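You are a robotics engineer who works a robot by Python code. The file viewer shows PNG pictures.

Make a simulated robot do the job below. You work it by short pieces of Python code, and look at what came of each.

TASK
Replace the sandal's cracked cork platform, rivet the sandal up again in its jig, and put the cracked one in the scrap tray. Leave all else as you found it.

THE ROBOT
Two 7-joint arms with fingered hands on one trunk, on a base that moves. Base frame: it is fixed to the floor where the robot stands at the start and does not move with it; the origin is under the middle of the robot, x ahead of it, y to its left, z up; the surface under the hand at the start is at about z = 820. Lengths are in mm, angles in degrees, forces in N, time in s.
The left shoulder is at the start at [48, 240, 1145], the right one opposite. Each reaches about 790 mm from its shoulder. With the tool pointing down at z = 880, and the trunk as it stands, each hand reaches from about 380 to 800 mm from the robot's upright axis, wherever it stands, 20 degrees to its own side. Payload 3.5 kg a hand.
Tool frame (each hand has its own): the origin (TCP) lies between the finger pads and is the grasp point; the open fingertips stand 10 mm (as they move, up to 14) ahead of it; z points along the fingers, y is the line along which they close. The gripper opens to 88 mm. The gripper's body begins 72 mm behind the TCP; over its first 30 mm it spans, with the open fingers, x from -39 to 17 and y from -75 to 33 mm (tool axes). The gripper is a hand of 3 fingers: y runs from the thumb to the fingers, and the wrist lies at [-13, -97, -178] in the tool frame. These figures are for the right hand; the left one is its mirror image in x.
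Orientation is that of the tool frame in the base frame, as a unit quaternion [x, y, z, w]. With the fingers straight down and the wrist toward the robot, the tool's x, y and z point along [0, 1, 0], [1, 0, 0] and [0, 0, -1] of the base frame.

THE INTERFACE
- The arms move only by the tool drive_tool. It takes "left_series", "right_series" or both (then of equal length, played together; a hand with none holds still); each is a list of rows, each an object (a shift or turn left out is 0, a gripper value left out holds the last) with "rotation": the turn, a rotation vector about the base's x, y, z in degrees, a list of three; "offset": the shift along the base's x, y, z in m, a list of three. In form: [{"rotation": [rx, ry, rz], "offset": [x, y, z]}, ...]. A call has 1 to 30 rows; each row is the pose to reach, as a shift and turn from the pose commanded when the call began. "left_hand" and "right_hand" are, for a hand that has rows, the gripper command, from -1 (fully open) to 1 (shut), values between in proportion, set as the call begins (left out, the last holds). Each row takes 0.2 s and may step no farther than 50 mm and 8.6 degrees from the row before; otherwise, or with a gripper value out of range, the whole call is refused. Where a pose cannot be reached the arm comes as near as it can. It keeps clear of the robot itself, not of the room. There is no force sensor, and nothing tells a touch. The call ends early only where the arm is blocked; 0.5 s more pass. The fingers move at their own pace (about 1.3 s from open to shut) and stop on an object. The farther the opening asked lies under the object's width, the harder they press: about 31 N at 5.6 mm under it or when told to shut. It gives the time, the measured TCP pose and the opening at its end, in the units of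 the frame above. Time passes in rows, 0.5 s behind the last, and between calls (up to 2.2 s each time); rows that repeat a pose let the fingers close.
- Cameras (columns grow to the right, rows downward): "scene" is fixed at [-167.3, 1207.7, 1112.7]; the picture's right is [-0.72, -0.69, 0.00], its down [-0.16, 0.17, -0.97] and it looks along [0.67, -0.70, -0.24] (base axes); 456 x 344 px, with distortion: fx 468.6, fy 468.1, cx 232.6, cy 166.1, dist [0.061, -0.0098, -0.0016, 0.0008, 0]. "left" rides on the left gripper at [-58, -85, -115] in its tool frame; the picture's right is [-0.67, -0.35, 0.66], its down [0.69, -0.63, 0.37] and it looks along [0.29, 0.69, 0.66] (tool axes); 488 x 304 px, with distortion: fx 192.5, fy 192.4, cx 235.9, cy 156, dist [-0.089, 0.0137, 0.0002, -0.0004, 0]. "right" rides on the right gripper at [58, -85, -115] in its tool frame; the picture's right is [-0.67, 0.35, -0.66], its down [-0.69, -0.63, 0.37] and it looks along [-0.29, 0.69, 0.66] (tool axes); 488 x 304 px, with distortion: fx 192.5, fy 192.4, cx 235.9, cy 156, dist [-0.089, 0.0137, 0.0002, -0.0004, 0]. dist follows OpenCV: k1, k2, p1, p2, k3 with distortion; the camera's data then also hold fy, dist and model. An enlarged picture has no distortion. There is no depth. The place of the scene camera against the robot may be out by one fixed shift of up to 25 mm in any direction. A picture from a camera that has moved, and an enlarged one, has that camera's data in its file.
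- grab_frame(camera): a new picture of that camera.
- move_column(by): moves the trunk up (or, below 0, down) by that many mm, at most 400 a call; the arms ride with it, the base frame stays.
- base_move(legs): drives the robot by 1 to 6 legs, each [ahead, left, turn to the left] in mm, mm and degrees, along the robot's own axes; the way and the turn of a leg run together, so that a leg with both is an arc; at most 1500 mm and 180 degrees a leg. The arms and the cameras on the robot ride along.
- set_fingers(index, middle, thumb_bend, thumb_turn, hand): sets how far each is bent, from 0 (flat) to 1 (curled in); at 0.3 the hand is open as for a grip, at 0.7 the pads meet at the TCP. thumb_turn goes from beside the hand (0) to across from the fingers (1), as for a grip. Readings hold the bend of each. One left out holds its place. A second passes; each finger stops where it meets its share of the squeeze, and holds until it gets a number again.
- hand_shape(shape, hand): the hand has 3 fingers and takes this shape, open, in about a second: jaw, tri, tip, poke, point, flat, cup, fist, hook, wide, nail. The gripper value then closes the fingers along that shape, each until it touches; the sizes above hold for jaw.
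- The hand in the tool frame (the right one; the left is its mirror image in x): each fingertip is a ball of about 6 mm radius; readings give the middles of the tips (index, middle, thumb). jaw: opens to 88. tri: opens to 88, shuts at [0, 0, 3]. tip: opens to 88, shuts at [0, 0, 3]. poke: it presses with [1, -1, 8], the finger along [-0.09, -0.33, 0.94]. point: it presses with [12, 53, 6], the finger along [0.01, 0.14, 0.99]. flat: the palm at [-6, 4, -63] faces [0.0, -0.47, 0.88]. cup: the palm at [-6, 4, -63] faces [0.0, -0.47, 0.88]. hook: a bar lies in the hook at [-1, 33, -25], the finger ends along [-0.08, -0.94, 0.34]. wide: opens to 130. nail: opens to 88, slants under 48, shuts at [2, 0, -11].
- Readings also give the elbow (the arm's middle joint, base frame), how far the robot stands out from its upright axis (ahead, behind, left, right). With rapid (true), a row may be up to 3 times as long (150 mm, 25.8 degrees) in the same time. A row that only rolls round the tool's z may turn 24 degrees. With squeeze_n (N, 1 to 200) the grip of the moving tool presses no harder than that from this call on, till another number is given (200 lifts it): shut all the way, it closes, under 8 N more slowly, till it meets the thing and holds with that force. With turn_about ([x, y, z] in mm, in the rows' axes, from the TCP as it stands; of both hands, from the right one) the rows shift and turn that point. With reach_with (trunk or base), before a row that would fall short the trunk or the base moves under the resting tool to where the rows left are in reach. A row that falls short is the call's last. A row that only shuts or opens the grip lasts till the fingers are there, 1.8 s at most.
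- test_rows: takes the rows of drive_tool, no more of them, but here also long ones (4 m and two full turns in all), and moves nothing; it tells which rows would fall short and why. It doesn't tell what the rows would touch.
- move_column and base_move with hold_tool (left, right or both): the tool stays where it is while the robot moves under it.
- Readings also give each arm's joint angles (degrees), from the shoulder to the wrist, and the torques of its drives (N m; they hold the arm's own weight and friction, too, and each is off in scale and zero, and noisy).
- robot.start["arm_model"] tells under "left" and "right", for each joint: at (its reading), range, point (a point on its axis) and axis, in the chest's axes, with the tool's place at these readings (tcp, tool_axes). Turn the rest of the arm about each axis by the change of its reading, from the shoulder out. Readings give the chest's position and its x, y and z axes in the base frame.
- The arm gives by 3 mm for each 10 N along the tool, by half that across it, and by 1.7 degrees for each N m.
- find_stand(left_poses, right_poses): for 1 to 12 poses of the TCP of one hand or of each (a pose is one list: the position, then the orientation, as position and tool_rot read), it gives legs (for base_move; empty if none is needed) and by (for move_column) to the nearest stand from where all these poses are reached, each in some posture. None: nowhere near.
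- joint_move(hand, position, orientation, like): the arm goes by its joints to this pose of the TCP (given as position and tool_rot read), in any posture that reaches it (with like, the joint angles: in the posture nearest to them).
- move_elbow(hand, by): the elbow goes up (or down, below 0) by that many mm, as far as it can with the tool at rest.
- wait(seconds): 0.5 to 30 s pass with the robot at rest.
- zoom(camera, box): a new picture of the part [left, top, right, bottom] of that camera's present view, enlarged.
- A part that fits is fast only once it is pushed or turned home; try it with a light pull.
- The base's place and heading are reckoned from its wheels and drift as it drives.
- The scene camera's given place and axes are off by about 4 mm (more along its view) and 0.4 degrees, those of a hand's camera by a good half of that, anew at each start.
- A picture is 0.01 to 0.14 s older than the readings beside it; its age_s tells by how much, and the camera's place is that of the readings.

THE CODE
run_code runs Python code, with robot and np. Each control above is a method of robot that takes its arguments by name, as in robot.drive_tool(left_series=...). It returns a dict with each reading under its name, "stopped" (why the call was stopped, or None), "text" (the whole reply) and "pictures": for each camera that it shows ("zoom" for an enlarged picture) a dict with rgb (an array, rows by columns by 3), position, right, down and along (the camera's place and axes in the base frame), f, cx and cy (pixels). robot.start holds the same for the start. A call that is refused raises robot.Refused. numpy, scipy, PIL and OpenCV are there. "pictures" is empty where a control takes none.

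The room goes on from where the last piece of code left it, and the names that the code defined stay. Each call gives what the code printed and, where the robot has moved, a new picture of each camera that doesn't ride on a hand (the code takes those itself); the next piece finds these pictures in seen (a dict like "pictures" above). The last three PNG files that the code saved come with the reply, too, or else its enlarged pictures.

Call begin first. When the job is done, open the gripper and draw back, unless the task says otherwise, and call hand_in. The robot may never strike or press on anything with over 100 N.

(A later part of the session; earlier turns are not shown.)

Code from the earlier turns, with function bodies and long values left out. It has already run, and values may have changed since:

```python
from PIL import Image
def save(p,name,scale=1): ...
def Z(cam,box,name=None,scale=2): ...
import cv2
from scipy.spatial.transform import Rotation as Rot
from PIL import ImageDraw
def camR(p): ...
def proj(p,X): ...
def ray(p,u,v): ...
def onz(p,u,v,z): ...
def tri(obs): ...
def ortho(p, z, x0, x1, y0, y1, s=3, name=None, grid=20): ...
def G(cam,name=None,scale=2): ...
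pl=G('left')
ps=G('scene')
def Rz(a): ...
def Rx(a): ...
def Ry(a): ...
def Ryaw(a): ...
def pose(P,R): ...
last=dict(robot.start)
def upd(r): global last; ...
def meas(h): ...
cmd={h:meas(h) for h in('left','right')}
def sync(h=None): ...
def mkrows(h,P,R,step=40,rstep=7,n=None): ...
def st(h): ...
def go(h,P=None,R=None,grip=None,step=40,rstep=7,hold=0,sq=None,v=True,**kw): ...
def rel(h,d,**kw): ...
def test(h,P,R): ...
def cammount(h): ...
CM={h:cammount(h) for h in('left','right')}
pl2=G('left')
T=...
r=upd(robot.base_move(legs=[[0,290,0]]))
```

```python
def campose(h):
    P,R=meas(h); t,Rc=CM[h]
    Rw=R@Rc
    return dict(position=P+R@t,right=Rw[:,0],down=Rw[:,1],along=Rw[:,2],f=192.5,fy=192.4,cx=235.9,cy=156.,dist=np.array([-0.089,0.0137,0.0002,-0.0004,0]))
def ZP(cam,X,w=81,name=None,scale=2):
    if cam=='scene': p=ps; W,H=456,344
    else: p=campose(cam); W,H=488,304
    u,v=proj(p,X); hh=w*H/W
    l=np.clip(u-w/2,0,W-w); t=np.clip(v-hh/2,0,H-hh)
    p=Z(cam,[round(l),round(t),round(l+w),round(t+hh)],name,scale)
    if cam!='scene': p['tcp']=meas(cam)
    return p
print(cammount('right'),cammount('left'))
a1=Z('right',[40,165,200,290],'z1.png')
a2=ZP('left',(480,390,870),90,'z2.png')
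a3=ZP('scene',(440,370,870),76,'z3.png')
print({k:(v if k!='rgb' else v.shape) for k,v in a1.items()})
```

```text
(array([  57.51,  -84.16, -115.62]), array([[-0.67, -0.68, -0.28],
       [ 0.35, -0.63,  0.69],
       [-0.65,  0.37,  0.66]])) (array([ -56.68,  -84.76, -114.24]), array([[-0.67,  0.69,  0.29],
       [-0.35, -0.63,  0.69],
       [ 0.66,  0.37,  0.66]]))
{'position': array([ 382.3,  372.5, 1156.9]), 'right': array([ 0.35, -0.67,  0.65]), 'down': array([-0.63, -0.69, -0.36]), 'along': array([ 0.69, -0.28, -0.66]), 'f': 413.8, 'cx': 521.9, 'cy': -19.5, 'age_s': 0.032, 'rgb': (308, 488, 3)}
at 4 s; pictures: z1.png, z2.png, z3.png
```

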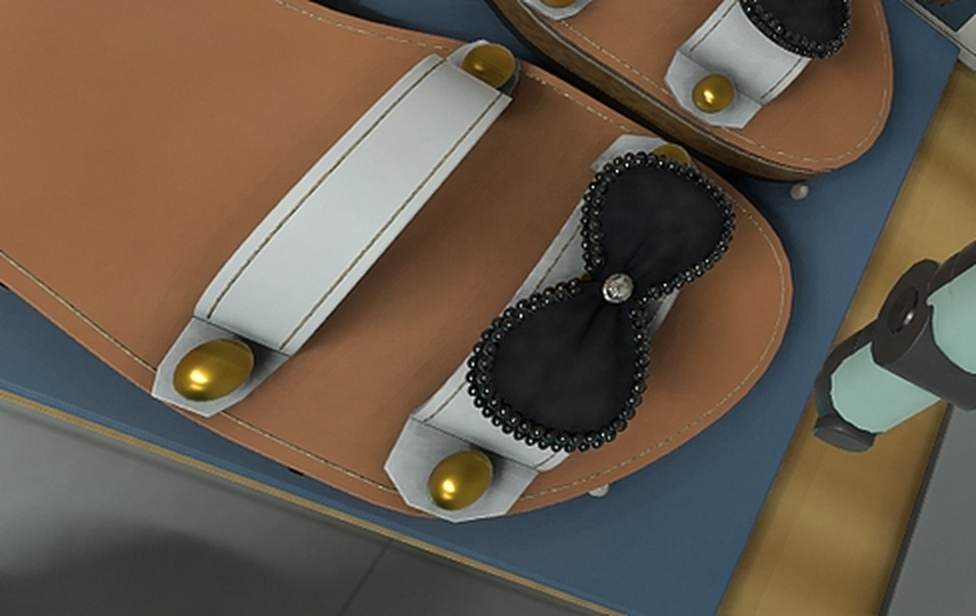

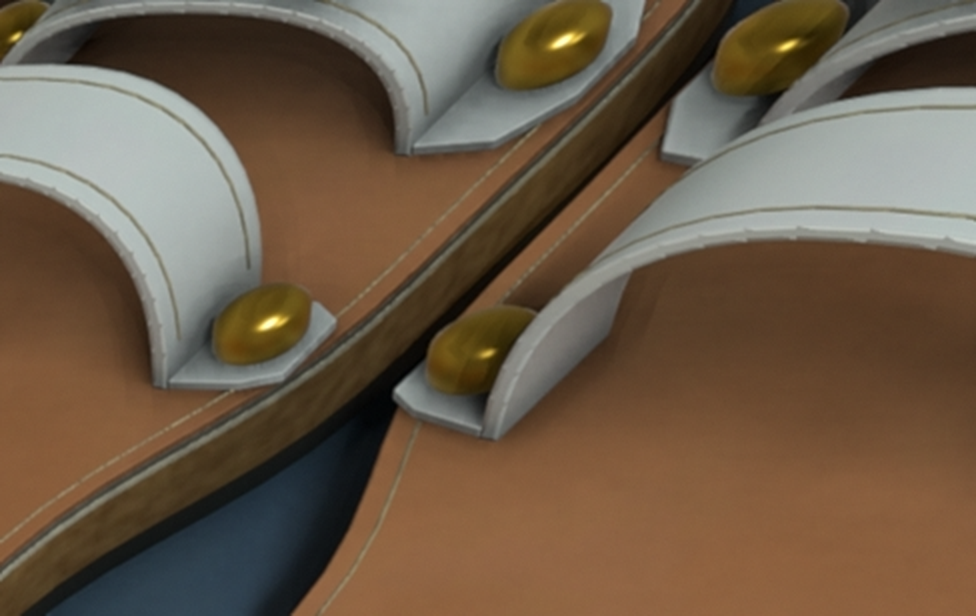

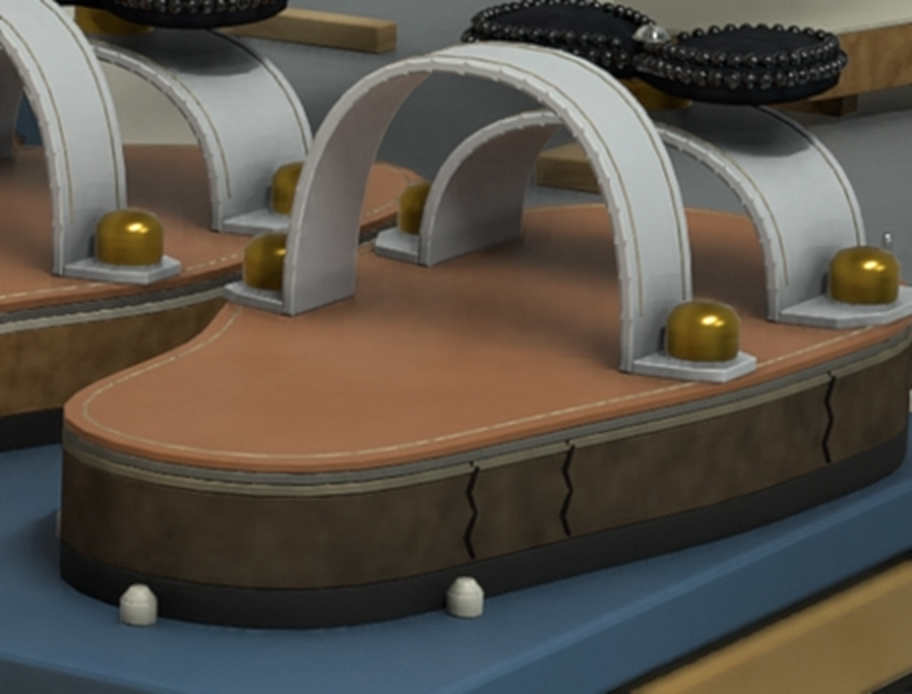

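```python
def reproj(p,X,span,W=900,H=700,up=(0,0,1)):
    o=np.asarray(p['position'],float); a=np.asarray(X,float)-o; D=np.linalg.norm(a); a/=D
    rgt=np.cross(a,up); rgt/=np.linalg.norm(rgt); dn=np.cross(a,rgt)
    f=W*D/span
    q=dict(position=o,right=rgt,down=dn,along=a,f=f,cx=W/2,cy=H/2)
    U,V=np.meshgrid(np.arange(W),np.arange(H))
    pts=o+100*(a+((U-W/2)/f)[...,None]*rgt+((V-H/2)/f)[...,None]*dn)
    uv=proj(p,pts).astype(np.float32)
    q['rgb']=cv2.remap(np.asarray(p['rgb']).astype(np.uint8),uv[...,0],uv[...,1],cv2.INTER_CUBIC)
    if 'tcp' in p: q['tcp']=p['tcp']
    return q
def LK(cam,X,span=100,name=None,W=900,H=700,up=(0,0,1),marks=None,gain=1):
    # upright enlarged view of world point X, 'span' mm wide
    pc=ps if cam=='scene' else campose(cam); FW,FH=(456,344) if cam=='scene' else (488,304)
    o=np.asarray(pc['position'],float); a=np.asarray(X,float)-o; D=np.linalg.norm(a); a/=D
    rgt=np.cross(a,up); rgt/=np.linalg.norm(rgt); dn=np.cross(a,rgt)
    c=np.array([np.asarray(X)+sx*rgt*span/2+sy*dn*span/2*H/W for sx in(-1,0,1) for sy in(-1,0,1)])
    uv=proj(pc,c); lo=np.clip(uv.min(0),0,[FW-10,FH-10]); hi=np.clip(uv.max(0),10,[FW,FH])
    w=min(FW,max(hi[0]-lo[0],(hi[1]-lo[1])*FW/FH,40)); hh=w*FH/FW; m=(lo+hi)/2
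    l=np.clip(m[0]-w/2,0,FW-w); t=np.clip(m[1]-hh/2,0,FH-hh)
    p=Z(cam,[np.floor(l),np.floor(t),min(FW,np.ceil(l+w)),min(FH,np.ceil(t+hh))])
    if cam!='scene': p['tcp']=meas(cam); p=fixcam(p,cam)
    q=reproj(p,X,span,W,H,up); q['src']=p
    if name: show(q,name,marks,gain)
    return q
def fixcam(p,cam): return p
def show(q,name,marks=None,gain=1):
    a=np.asarray(q['rgb']).astype(float)
    if gain!=1: a=255*(a/255)**(1/gain)
    I=Image.fromarray(a.clip(0,255).astype(np.uint8)); d=ImageDraw.Draw(I)
    if marks is not None:
        for m in marks:
            m=np.asarray(m,float)
            if m.ndim==1:
                u,v=proj(q,m); d.line([(u-6,v),(u+6,v)],fill=(255,0,0)); d.line([(u,v-6),(u,v+6)],fill=(255,0,0))
            else:
                uv=proj(q,m); d.line([tuple(x) for x in uv],fill=(0,255,255))
    if name: I.save(name)
    return I
V={}
V['r0']=G('right'); V['r0z']=a1
go('right',(450,60,1060))
V['r1']=G('right','r.png')
go('right',(520,-60,1060))
V['r2']=G('right','r2.png')
ortho(V['r2'],822,380,900,-320,250,1.8,'o1.png',50)
print(last['right_joint angles'],last['right_elbow'])
```

```text
right P=[ 450.2   57.6 1059.4] dP=[ 0.2 -2.4 -0.6] dR=[ 0.41 -0.08 -0.  ] w=87.5
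right P=[ 521.   -63.3 1060.3] dP=[ 1.  -3.3  0.3] dR=[ 0.32  0.   -0.08] w=87.5
[131.8, 93.7, -124.0, 111.1, -109.6, 55.8, -149.7] [169.7, -208.4, 1295.4]
at 8 s; pictures: scene, r.png, r2.png, o1.png
```

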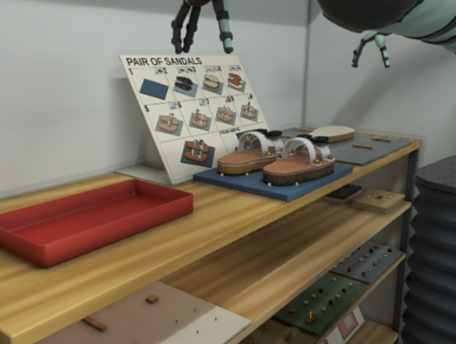

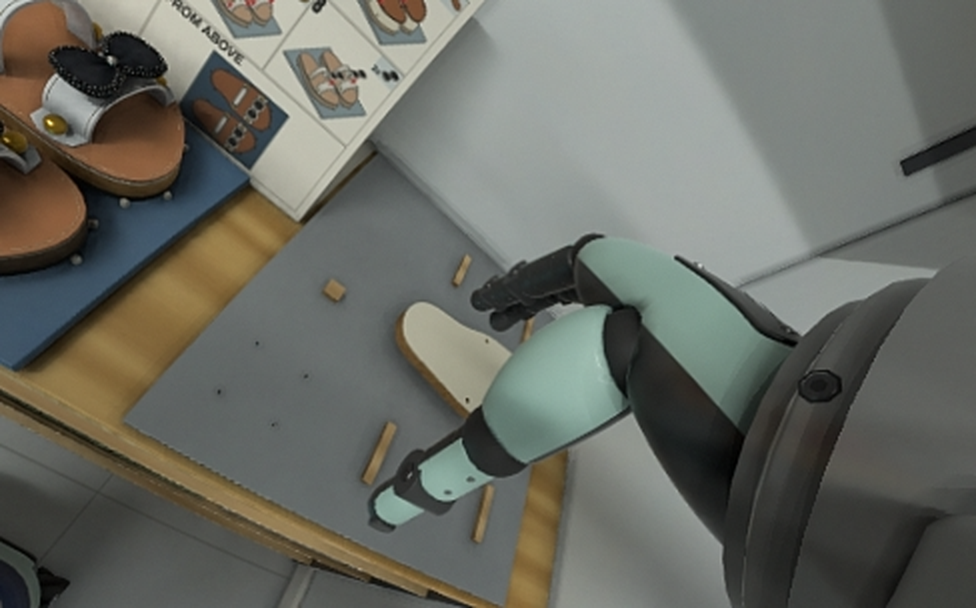

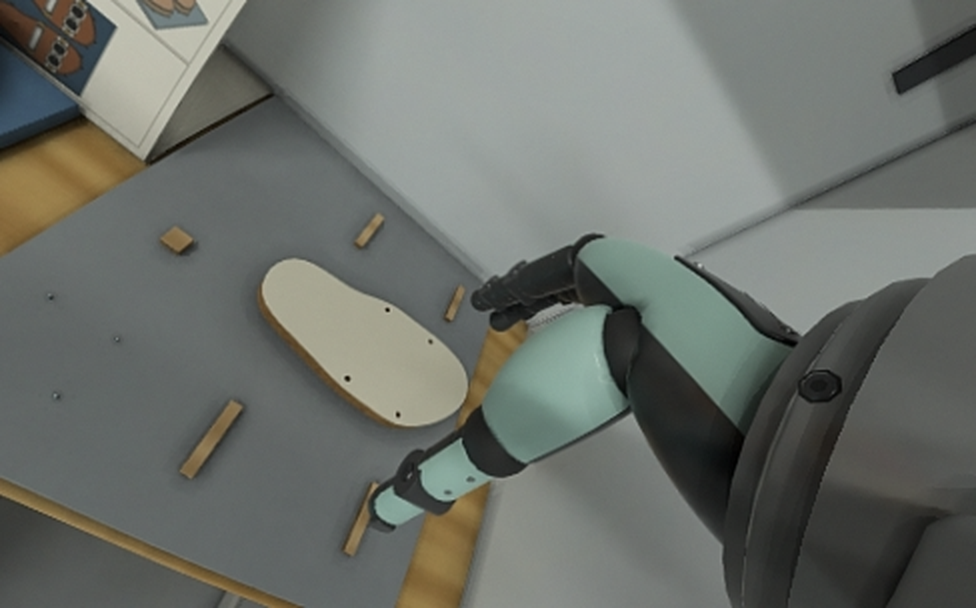

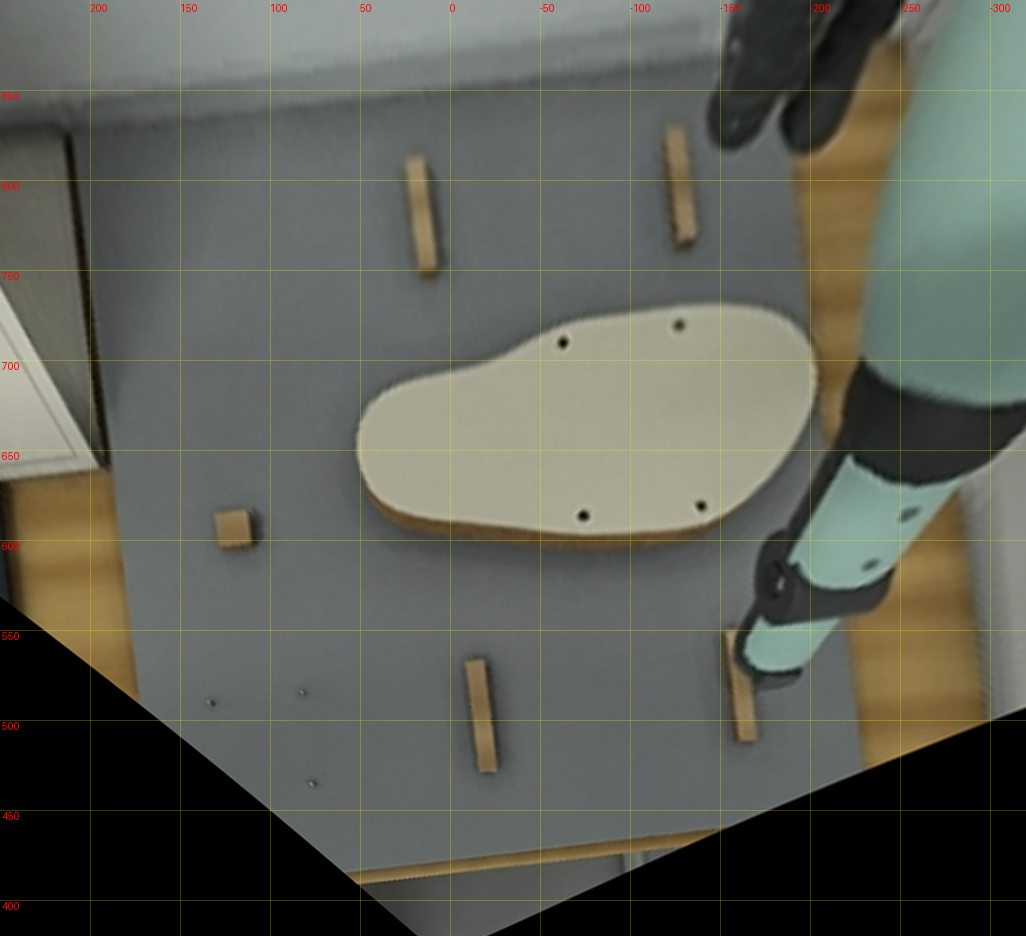

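```python
V['sp_a']=LK('right',(645,-70,850),280,'z1.png')
go('right',(520,100,1000))
V['pins_a']=LK('right',(490,105,825),110,'z2.png')
V['blk_a']=LK('right',(605,120,830),60,'z3.png')
```

```text
right P=[ 521.6   96.6 1001.2] dP=[ 1.6 -3.4  1.2] dR=[ 0.16 -0.   -0.08] w=87.5
at 10 s; pictures: scene, z1.png, z2.png, z3.png
```

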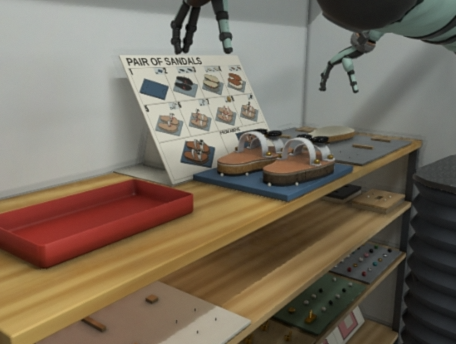

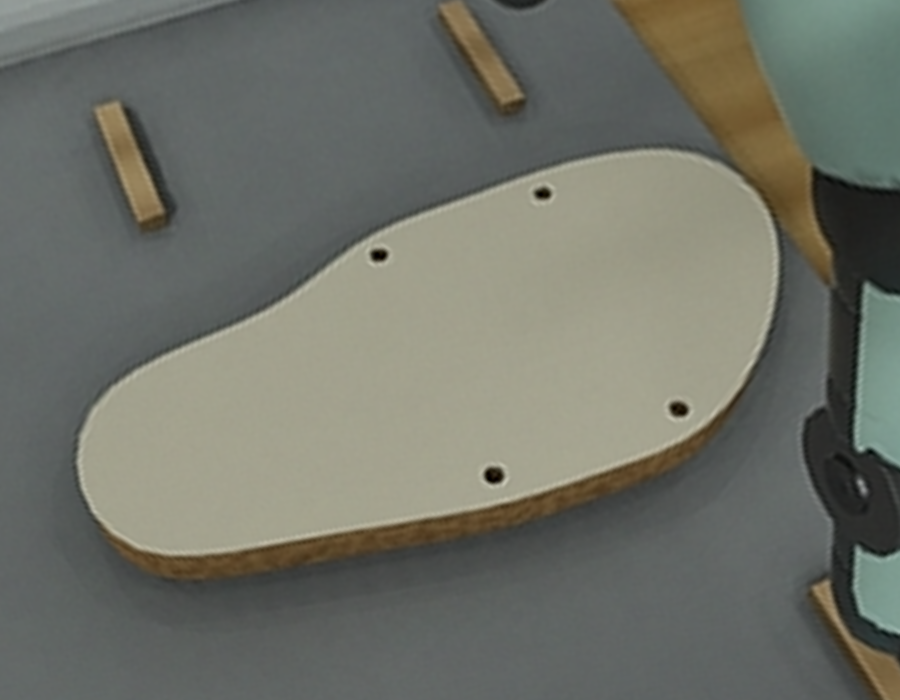

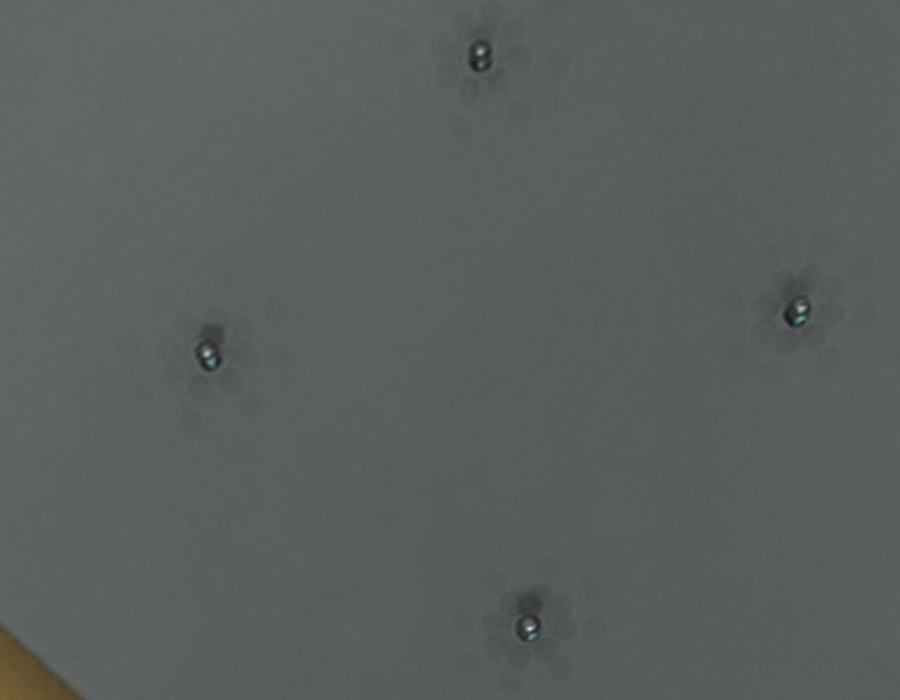

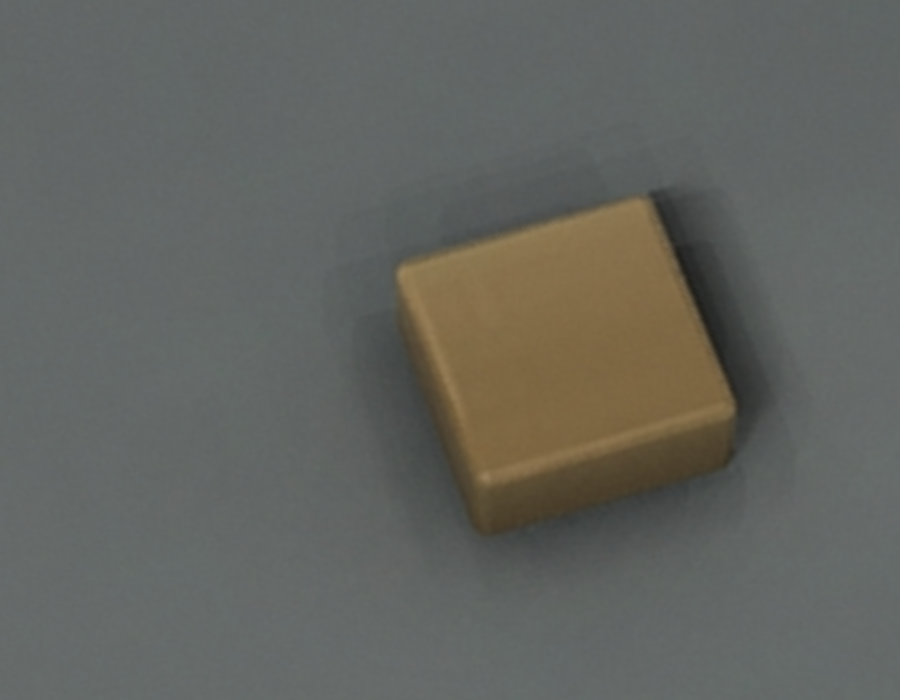

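```python
go('right',(450,330,1040))
print(test('left',(400,620,1060),Ryaw(-55)))
go('left',(400,620,1060),Ryaw(-55))
r=upd(robot.hand_shape(shape='tip',hand='right')); print(r['text'])
G('left','l.png')
go('right',grip=0.65)
print(last['right_fingertips'],last['right_bend'])
LK('left',meas('right')[0]+[0,0,40],220,'z1.png')
G('right','r.png')
```

```text
right P=[ 448.3  326.3 1040. ] dP=[-1.7 -3.7  0. ] dR=[ 0.16 -0.   -0.08] w=87.5
every row is in reach
left fingertips at the last pose, as now bent (base frame): [[425.0, 576.0, 1058.0], [437.0, 583.0, 1057.0], [372.0, 660.0, 1059.0]]
left P=[ 401.7  617.6 1059.2] dP=[ 1.7 -2.4 -0.8] dR=[-0.11 -0.03  0.17] w=87.7
time: 15.1
left_position: [401.3, 617.7, 1059.3]
left_tool_rot: [0.953, 0.303, 0.0, 0.001]
left_gripper_width: 87.7
left_shape: jaw
left_bend: [0.3, 0.3, 0.3, 0.97]
left_fingertips: [[-5.2, 48.5, 1.3], [9.6, 50.4, 2.5], [-0.9, -49.8, 1.0]]
left_joint angles: [13.4, 92.8, 12.2, 116.1, 138.6, -82.7, -0.5]
left_joint torques: [8.22, 10.8, 4.29, -0.72, 0.22, 0.43, 0.12]
left_elbow: [103.4, 823.6, 1169.3]
right_position: [448.3, 327.9, 1041.9]
right_tool_rot: [0.707, 0.708, -0.001, -0.001]
right_gripper_width: 86.0
right_shape: tip
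right_bend: [0.31, 0.9, 0.3, 0.97]
right_fingertips: [[0.1, 47.0, 2.2], [-7.1, -3.3, -36.4], [0.0, -49.4, 1.7]]
right_joint angles: [133.9, 33.6, -103.8, 110.3, -120.3, 77.0, -93.9]
right_joint torques: [11.43, 4.03, 5.19, -2.51, -0.25, -0.01, 0.01]
right_elbow: [320.8, 56.5, 1346.8]
trunk travel left (down, up): [-225.0, 230.0]
robot x, y, heading: [-2.4, 282.5, 0.1]
stands out: [505.0, 230.0, 605.0, 300.0]
chest position: [15.7, 285.7, 1148.7]
chest axes: [[0.9899, 0.0029, -0.142], [-0.0031, 1.0, -0.0018], [0.142, 0.0022, 0.9899]]
right P=[ 448.3  327.8 1041.8] dP=[-1.7 -2.2  1.8] dR=[ 0.16 -0.   -0.08] w=16.0
[[-0.2, 12.7, 3.7], [-7.4, -3.1, -39.1], [-1.1, -14.2, 2.4]] [0.64, 0.93, 0.63, 1.0]
at 17 s; pictures: scene, l.png, z1.png, r.png
```

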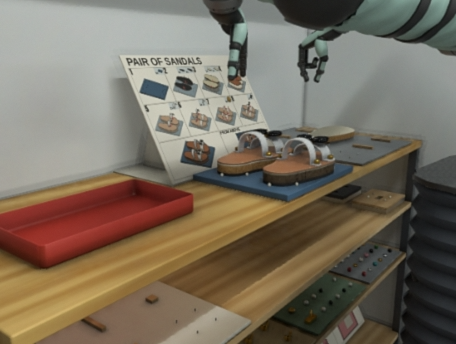

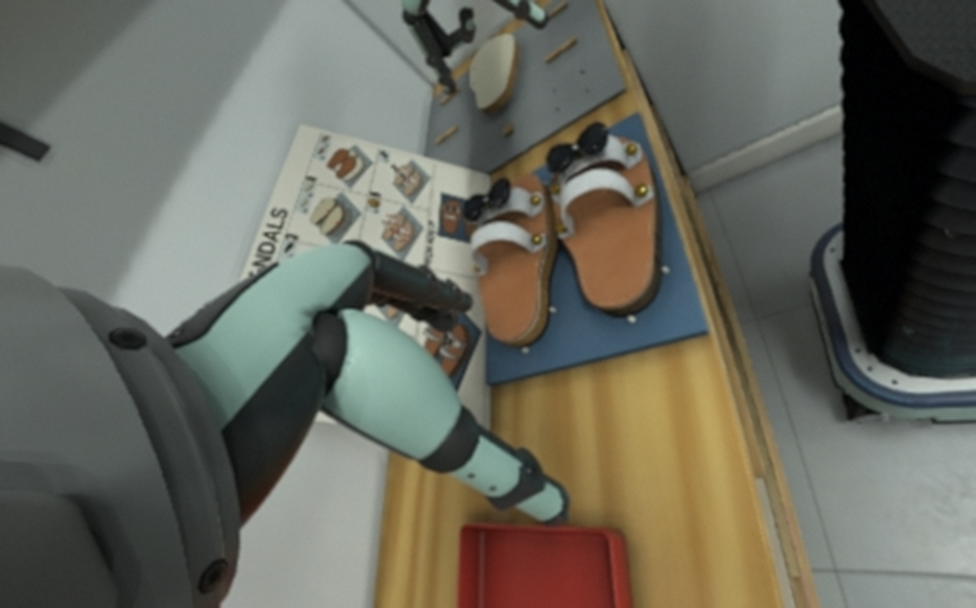

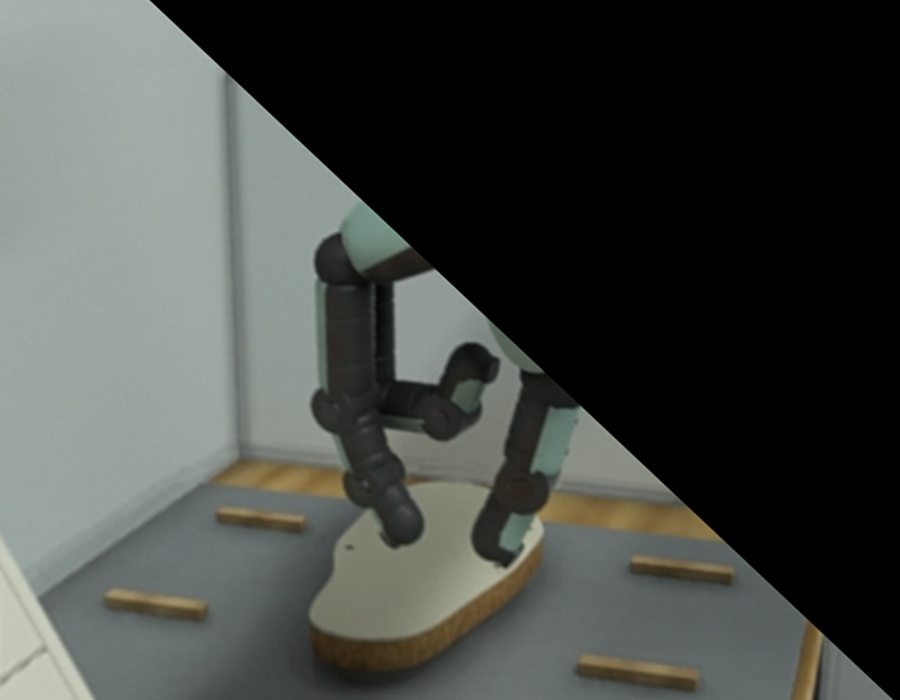

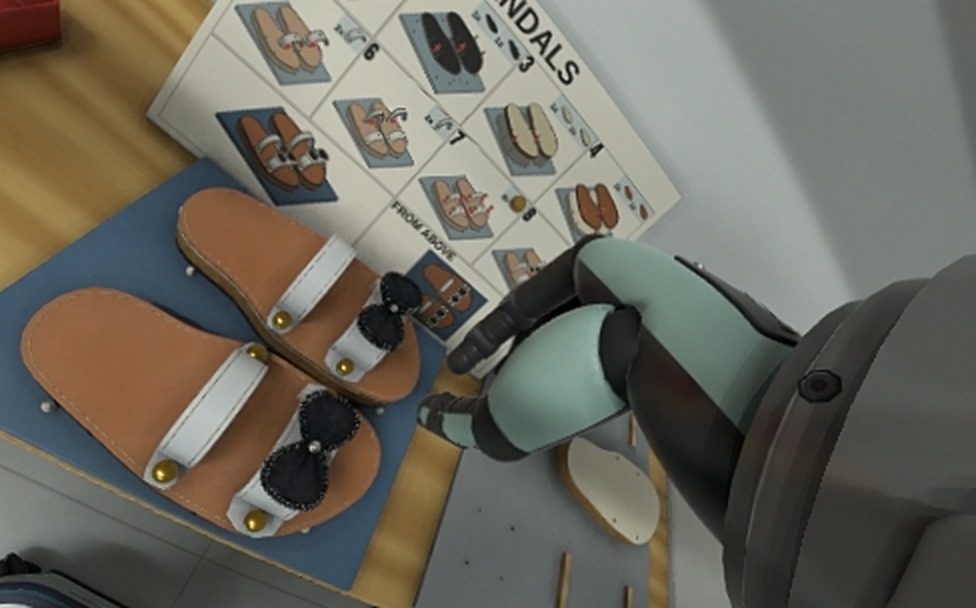

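```python
CM={'right':(np.array([57.5,-84.6,-115.]),CM['right'][1]),'left':(np.array([-57.5,-84.6,-114.7]),CM['left'][1])}
def aim(h,C,X,px=(300,110),R0=None,roll=0):
    t,Rc=CM[h]; R0=cmd[h][1] if R0 is None else R0
    dc=np.array([(px[0]-235.9)/192.5,(px[1]-156)/192.5,1]); dc/=np.linalg.norm(dc)
    d0=R0@Rc@dc; d1=np.asarray(X,float)-C; d1/=np.linalg.norm(d1)
    ax=np.cross(d0,d1); an=np.arctan2(np.linalg.norm(ax),d0@d1)
    R=Rot.from_rotvec(d1*np.radians(roll)).as_matrix()@Rot.from_rotvec(ax/np.linalg.norm(ax)*an).as_matrix()@R0
    return np.asarray(C,float)-R@t,R
P,R=aim('left',np.array([400,640,1060.]),(450,380,1030),px=(260,70))
print(P,R); print(test('left',P,R))
```

```text
[481.44 535.05 982.72] [[ 0.94  0.33 -0.01]
 [ 0.29 -0.85 -0.44]
 [-0.15  0.41 -0.9 ]]
every row is in reach
left fingertips at the last pose, as now bent (base frame): [[494.0, 490.0, 1002.0], [508.0, 493.0, 999.0], [466.0, 576.0, 962.0]]
at 17 s; pictures: scene
```

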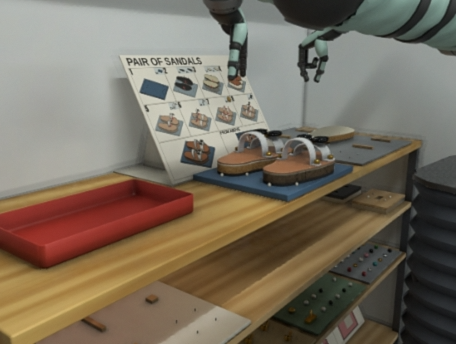

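```python
go('left',P,R)
go('right',(450,380,1030))
LK('left',meas('right')[0]+[0,0,15],90,'z1.png',gain=1.6)
r=upd(robot.hand_shape(shape='nail',hand='right'));print(last['right_fingertips'],last['right_bend'],last['right_gripper_width'])
go('right',grip=0.7)
print(last['right_fingertips'],last['right_bend'])
LK('left',meas('right')[0]+[0,0,5],90,'z2.png',gain=1.6)
LK('right',meas('right')[0]+[0,0,0],70,'z3.png',gain=1.6)
```

```text
left P=[480.9 534.  983.7] dP=[-0.54 -1.05  0.98] dR=[-0.29  0.08 -0.09] w=88.0
right P=[ 450.   376.8 1031.1] dP=[ 0.  -3.2  1.1] dR=[ 0.16 -0.   -0.08] w=16.6
[[-0.2, 48.7, 3.0], [-7.4, -3.1, -39.1], [-0.2, -48.7, 1.3]] [0.32, 0.93, 0.33, 0.97] 78.9
right P=[ 450.4  377.9 1031.9] dP=[ 0.4 -2.1  1.9] dR=[ 0.16 -0.   -0.08] w=13.3
[[2.6, 11.1, -11.6], [-8.1, -2.5, -40.1], [2.2, -13.4, -13.1]] [0.74, 0.93, 0.5, 1.0]
at 23 s; pictures: scene, z1.png, z2.png, z3.png
```

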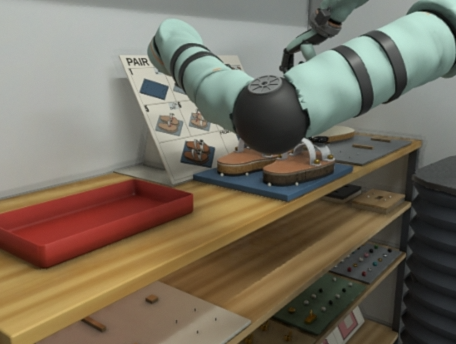

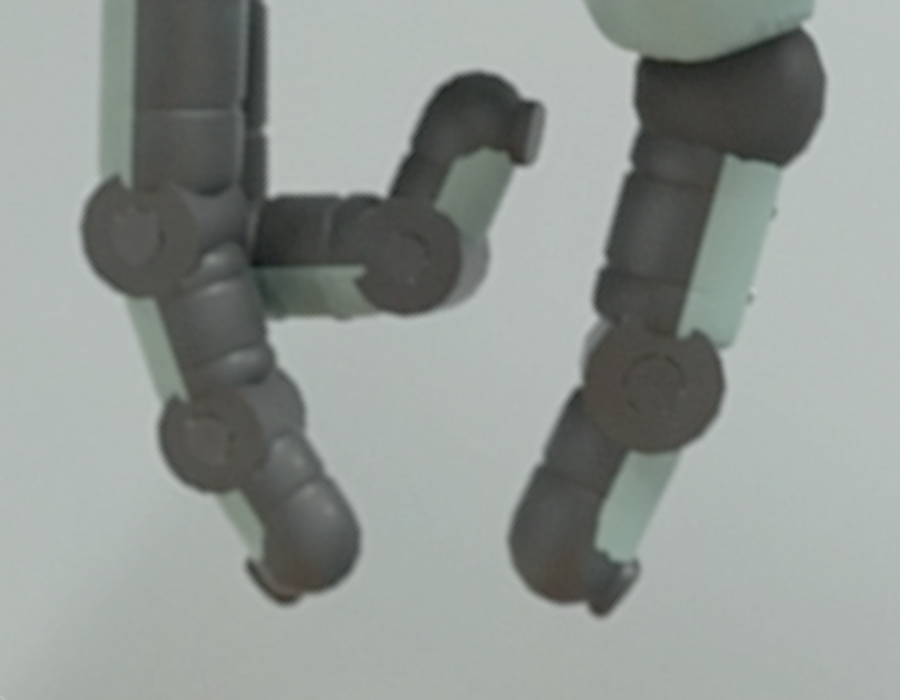

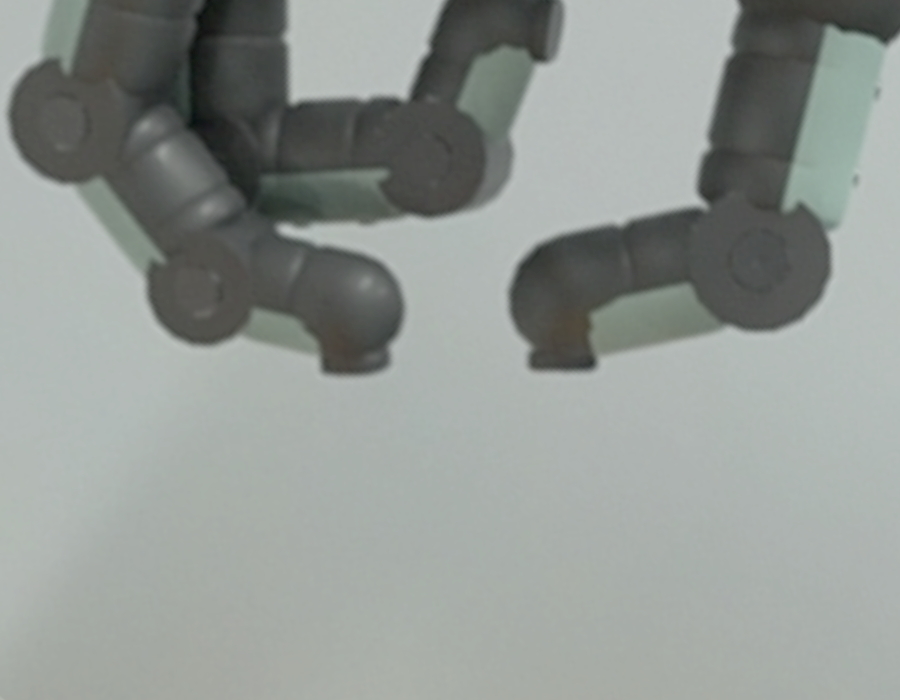

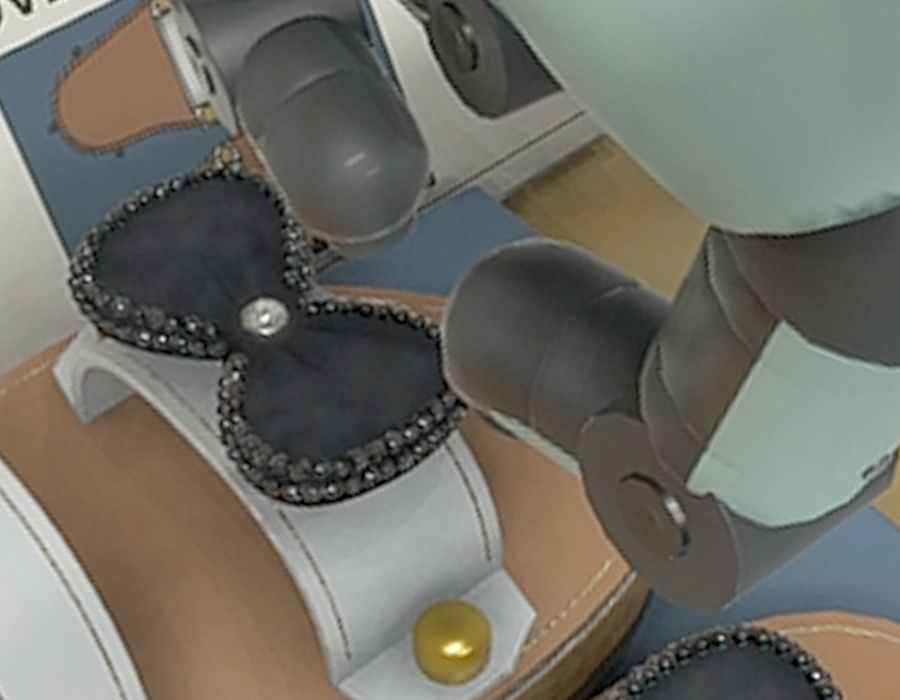

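```python
r=upd(robot.hand_shape(shape='tip',hand='right'))
go('right',(450,330,1030),grip=0.7)
A=LK('right',(440,390,865),280,'z1.png',W=1200,H=900)
B=LK('left',(460,390,865),240,'z2.png',W=1200,H=900)
print(A['position'],B['position'])
```

```text
right P=[ 450.9  327.5 1030.3] dP=[ 0.9 -2.5  0.3] dR=[ 0.32 -0.16 -0.  ] w=43.7
[ 365.4  386.4 1146.6] [ 398.2  639.7 1059.3]
at 25 s; pictures: scene, z1.png, z2.png
```

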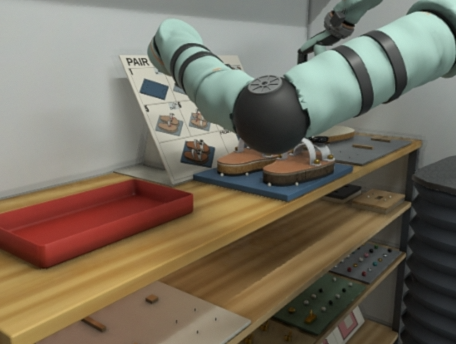

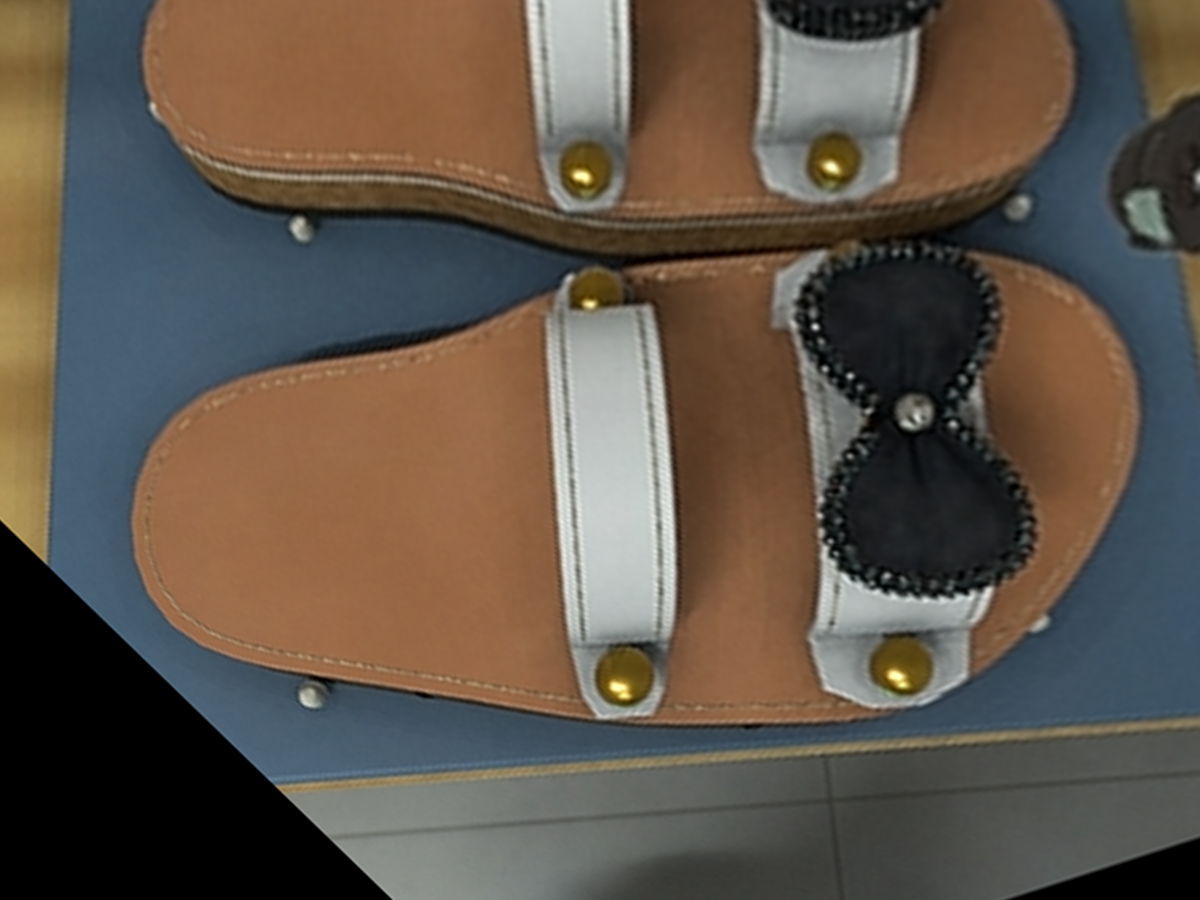

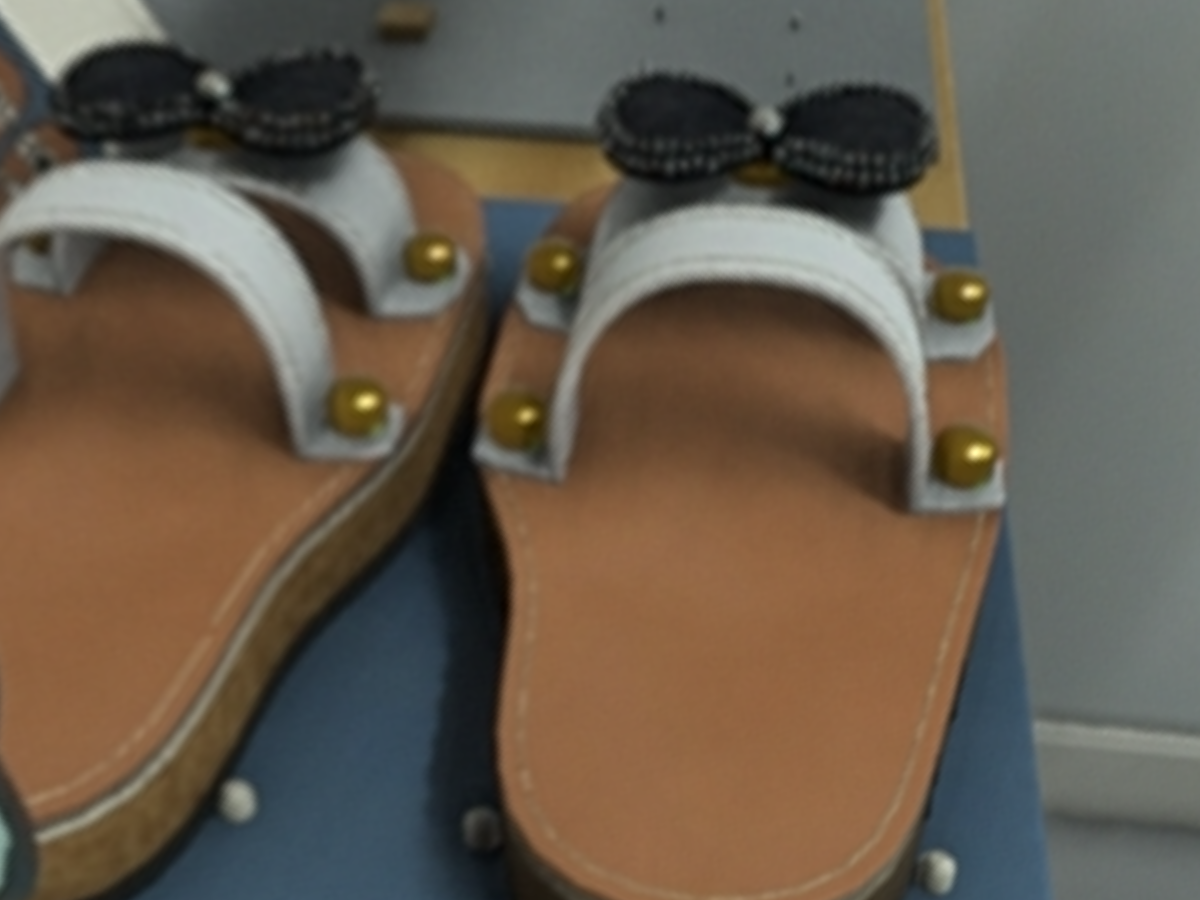

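```python
obs={'C1':((625,675),(966,457)),'C2':((596,293),(518,421)),'C3':((902,664),(961,296)),'C4':((843,265),(556,266)),'D1':((586,168),(358,407)),'D3':((834,159),(430,259)),'J':((914,411),(766,121)),'P1':((313,694),(936,872)),'P2':((302,228),(238,801))}
LM={}
for k,(a,b) in obs.items():
    X,e=tri([(A,*a),(B,*b)]); LM[k]=X; print(k,X,e)
zp=LM['P1'][2]
LM['P3']=onz(A,1018,206,zp); LM['P4']=onz(A,1040,620,zp); LM['P5']=onz(B,482,829,zp); LM['P6']=onz(A,158,110,zp)
for k in('P3','P4','P5','P6'):print(k,LM[k])
```

```text
C1 [388.56 381.97 870.22] [0.5 0.5]
C2 [476.3  392.7  871.36] [0.23 0.23]
C3 [393.67 321.38 869.73] [0.26 0.26]
C4 [484.8  334.83 872.82] [0.95 0.95]
D1 [508.33 396.69 872.  ] [0.16 0.16]
D3 [513.76 336.64 871.32] [0.37 0.37]
J [439.23 327.77 909.91] [0.16 0.16]
P1 [383.73 456.91 838.16] [1.25 1.25]
P2 [504.3  472.59 840.39] [0.47 0.47]
P3 [520.5  281.08 838.16]
P4 [409.01 279.85 838.16]
P5 [462.2  466.39 838.16]
P6 [538.03 516.63 838.16]
at 25 s; pictures: none, as the robot has not moved
```

```python
from scipy import ndimage as ndi
def blob(q,kind):
    a=cv2.GaussianBlur(np.asarray(q['rgb']).astype(np.float32),(0,0),1.0)+1
    R_,G_,B_=a[...,0],a[...,1],a[...,2]
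    if kind=='gold': m=(B_/G_<0.52)&(G_/R_>0.66)&(G_>25)
    else: m=(B_/R_<1.2)&(B_/R_>0.8)&(G_>60)
    m=ndi.binary_opening(m,iterations=2); lab,n=ndi.label(m)
    if n==0: return None
    best=None
    for i in range(1,n+1):
        ys,xs=np.nonzero(lab==i)
        s=len(xs)/(1+(np.hypot(xs.mean()-q['cx'],ys.mean()-q['cy'])/(0.15*a.shape[1]))**2)
        if best is None or s>best[0]: best=(s,xs,ys)
    hull=cv2.convexHull(np.stack([best[1],best[2]],1).astype(np.int32)); M=cv2.moments(hull)
    if M['m00']<10: return None
    return M['m10']/M['m00'],M['m01']/M['m00'],M['m00'],hull
def infov(cam,X):
    u,v=proj(campose(cam),X)
    if not(12<u<476 and 12<v<292): return False
    uu=u if cam=='right' else 476-u+36
    uu=u if cam=='right' else 2*237-u
    return not(uu>180 and v>110)
CAL=[]
def calview(cam):
    row=[];ob={}
    for k,X in LM.items():
        if k=='J' or not infov(cam,X): continue
        span=30 if k[0] in 'CD' else 18
        q=LK(cam,X,span,W=160,H=160,up=(0,0.01,1)); b=blob(q,'gold' if k[0] in 'CD' else 'pin')
        im=q['rgb'].copy()
        if b: cv2.polylines(im,[b[3]],True,(255,0,0),1); ob[k]=(q,b[0],b[1],b[2]*(span/160)**2)
        cv2.putText(im,'%d %s %.0f'%(len(CAL),k,ob[k][3] if b else 0),(2,12),0,0.45,(0,255,0),1); row.append(cv2.resize(im,(110,110),interpolation=cv2.INTER_AREA))
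    CAL.append(dict(cam=cam,tcp=meas(cam),cmd=cmd[cam],ob=ob,row=row))
def sheet(rows,name):
    n=max(len(r) for r in rows); s=rows[0][0].shape[0]
    Image.fromarray(np.vstack([np.hstack(r+[np.zeros((s,s,3),np.uint8)]*(n-len(r))) for r in rows])).save(name)
calview('right');calview('left')
rel('left',(0,90,20)); calview('left')
for P,R in [((470,300,990),Ryaw(0)),((440,310,1000),Ryaw(35)),((500,370,1000),Ryaw(65)),((540,400,1000),Ryaw(96))]:
    t=test('right',P,R)
    if 'every row' in t: go('right',P,R); calview('right'); print(last['right_joint angles'])
    else: print(t)
sheet([c['row'] for c in CAL],'s.png')
```

```text
left P=[ 482.9  624.1 1001.9] dP=[ 1.46 -0.95 -0.82] dR=[-0.3  -0.    0.06] w=88.0
right P=[471.  298.5 990.2] dP=[ 1.  -1.5  0.2] dR=[0.16 0.16 0.08] w=10.5
[128.7, 35.0, -109.4, 112.1, -127.4, 71.8, -88.7]
right P=[ 440.4  309.6 1000.5] dP=[ 0.4 -0.4  0.5] dR=[ 0.05 -0.15  0.08] w=10.5
[126.7, 44.3, -107.6, 119.3, -126.5, 50.1, -110.5]
right P=[ 495.2  366.2 1004.7] dP=[-4.8 -3.8  4.7] dR=[ 0.75 -0.87 -1.6 ] w=10.5
[111.8, 37.8, -93.0, 94.2, -96.9, 43.8, -171.9]
right hand would fall short: row 1 (row 1: joint 7 at its end (1 is at the shoulder); short by 52.0 mm and 32.0 degrees; another posture of the arm reaches the last pose; with reach_with the robot looks for a place from which the rows are in reach)
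right fingertips at the last pose, as now bent (base frame): [[537.0, 410.0, 998.0], [548.0, 396.0, 1041.0], [540.0, 385.0, 998.0]]
at 31 s; pictures: scene, s.png
```

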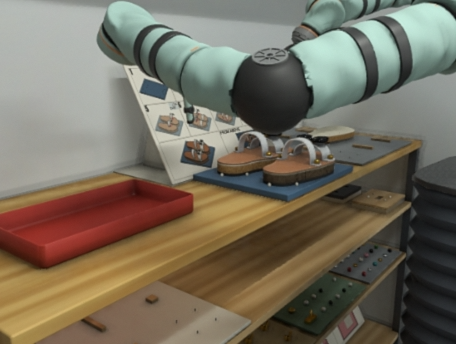

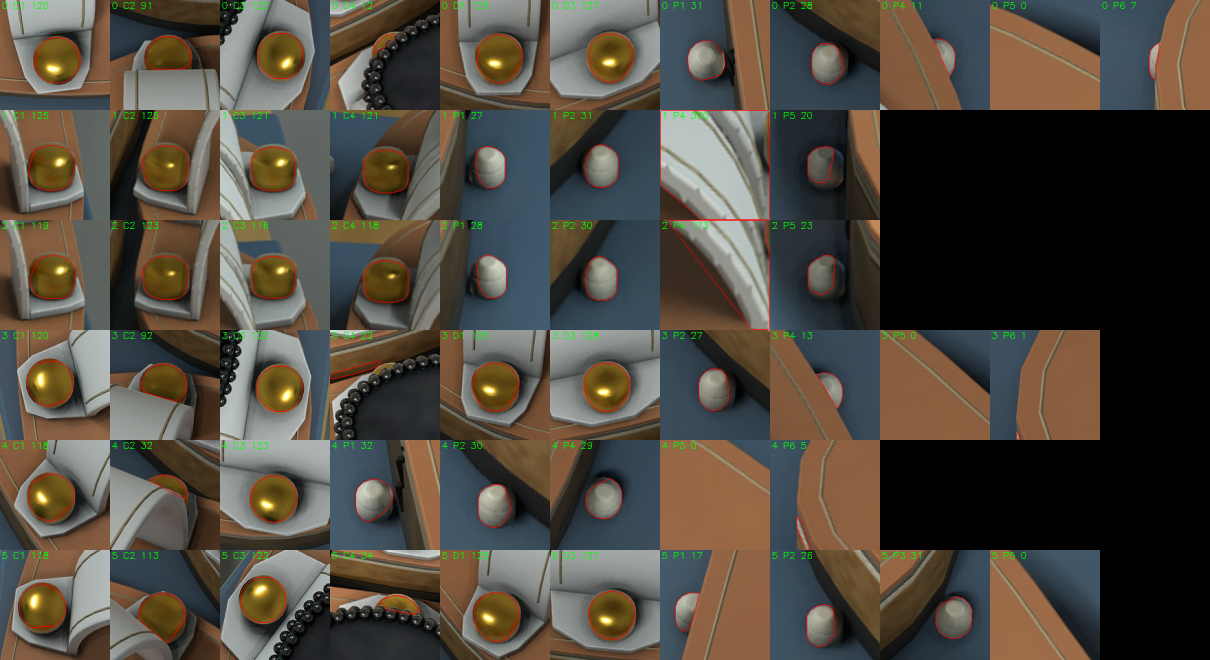

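```python
from scipy.optimize import least_squares
AM=robot.start['arm_model']
def chest(): return np.array(last['chest position'],float),np.array(last['chest axes'],float).T
def fk(h,q,pts=False):
    m=AM[h]; R=np.eye(3); t=np.zeros(3); JP=[]
    for i in range(7):
        a=np.array(m['axis'][i]);a/=np.linalg.norm(a); p=np.array(m['point'][i])
        JP.append(R@p+t)
        Ri=Rot.from_rotvec(a*np.radians(q[i]-m['at'][i])).as_matrix()
        t=t+R@(p-Ri@p); R=R@Ri
    c,Cr=chest()
    P=c+Cr@(R@np.array(m['tcp'])+t); Rt=Cr@R@np.array(m['tool_axes']).T
    if pts: return P,Rt,np.array([c+Cr@j for j in JP])
    return P,Rt
print(fk('right',last['right_joint angles'],True),meas('right'),last['right_elbow'])
def ik(h,P,R,q0,w=0.0):
    rg=np.array(AM[h]['range'])
    def f(q):
        p,r=fk(h,q); return np.r_[p-P,Rot.from_matrix(r@R.T).as_rotvec()*300,w*(q-q0)]
    s=least_squares(f,np.clip(q0,rg[:,0]+1,rg[:,1]-1),bounds=(rg[:,0],rg[:,1]),max_nfev=60)
    return s.x,np.linalg.norm(s.fun[:6])
def sols(h,P,R,n=30):
    rg=np.array(AM[h]['range']); out=[]; rng=np.random.default_rng(0)
    for i in range(n):
        q,e=ik(h,np.array(P,float),R,rng.uniform(rg[:,0]*.8,rg[:,1]*.8))
        if e<1: out.append((min((q-rg[:,0]).min(),(rg[:,1]-q).min()),q,fk(h,q,True)[2][3]))
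    return sorted(out,key=lambda o:-o[0])
for o in sols('right',(440,360,880),Ryaw(96)): print(round(o[0]),o[1].round(),o[2].round())
```

```text
(array([ 493.94,  365.49, 1006.47]), array([[-0.89,  0.45,  0.02],
       [ 0.45,  0.89,  0.02],
       [-0.01,  0.02, -1.  ]]), array([[  52.44,  110.91, 1141.13],
       [  74.7 ,   51.62, 1164.31],
       [ 158.03,   30.73, 1192.17],
       [ 361.58,    8.61, 1249.98],
       [ 411.  ,   89.23, 1234.04],
       [ 458.27,  270.55, 1182.25],
       [ 473.99,  300.82, 1139.08]])) (array([ 495.2,  366.2, 1004.7]), array([[-0.89,  0.45,  0.02],
       [ 0.45,  0.89,  0.01],
       [-0.01,  0.02, -1.  ]])) [361.4, 7.6, 1250.0]
40 [ 60.  17. -43.  90.  97. -94.  -3.] [320.  29. 977.]
39 [ 59.  16. -42.  90.  97. -95.  -3.] [317.  32. 973.]
39 [ 107.   30. -108.   90.  -54.   29.  128.] [ 374.   36. 1207.]
36 [ 109.   30. -111.   90.  -48.   27.  125.] [ 373.   41. 1214.]
36 [  77.   29.  -69.   90. -108.   65.  136.] [ 360.   -3. 1070.]
35 [  80.   30.  -73.   90. -104.   61.  137.] [ 364.   -4. 1084.]
34 [  81.   31.  -74.   90. -103.   60.  138.] [ 365.   -4. 1088.]
33 [ 94.  32. -91.  91. -83.  43. 139.] [ 375.    7. 1149.]
33 [  64.   21.  -49.   90. -131.   87.  126.] [332.  17. 997.]
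33 [ 90.  32. -86.  90. -89.  48. 139.] [ 373.    2. 1130.]
31 [  54.    8.  -32.   89.   93. -108.   -2.] [295.  61. 945.]
28 [  52.    5.  -29.   89.   92. -112.   -2.] [286.  73. 937.]
27 [  51.    4.  -28.   89.   92. -113.   -2.] [284.  76. 935.]
24 [ 117.   25. -123.   90.  -13.   22.  100.] [ 365.   73. 1248.]
16 [ 123.   21. -131.   90.   15.   23.   77.] [ 355.  100. 1267.]
16 [  56.   12.  -37.   89. -148.  102.  115.] [306.  47. 957.]
1 [ 121.   22. -128.   90. -163.  -23.  -84.] [ 359.   91. 1261.]
1 [ 44. -22.  -1.  89. 146. 142.  63.] [222. 184. 924.]
1 [ 131.   10. -146.   89. -111.  -35. -115.] [ 329.  159. 1289.]
0 [ 121.   22. -128.   90. -164.  -22.  -83.] [ 359.   90. 1261.]
at 31 s; pictures: none, as the robot has not moved
```

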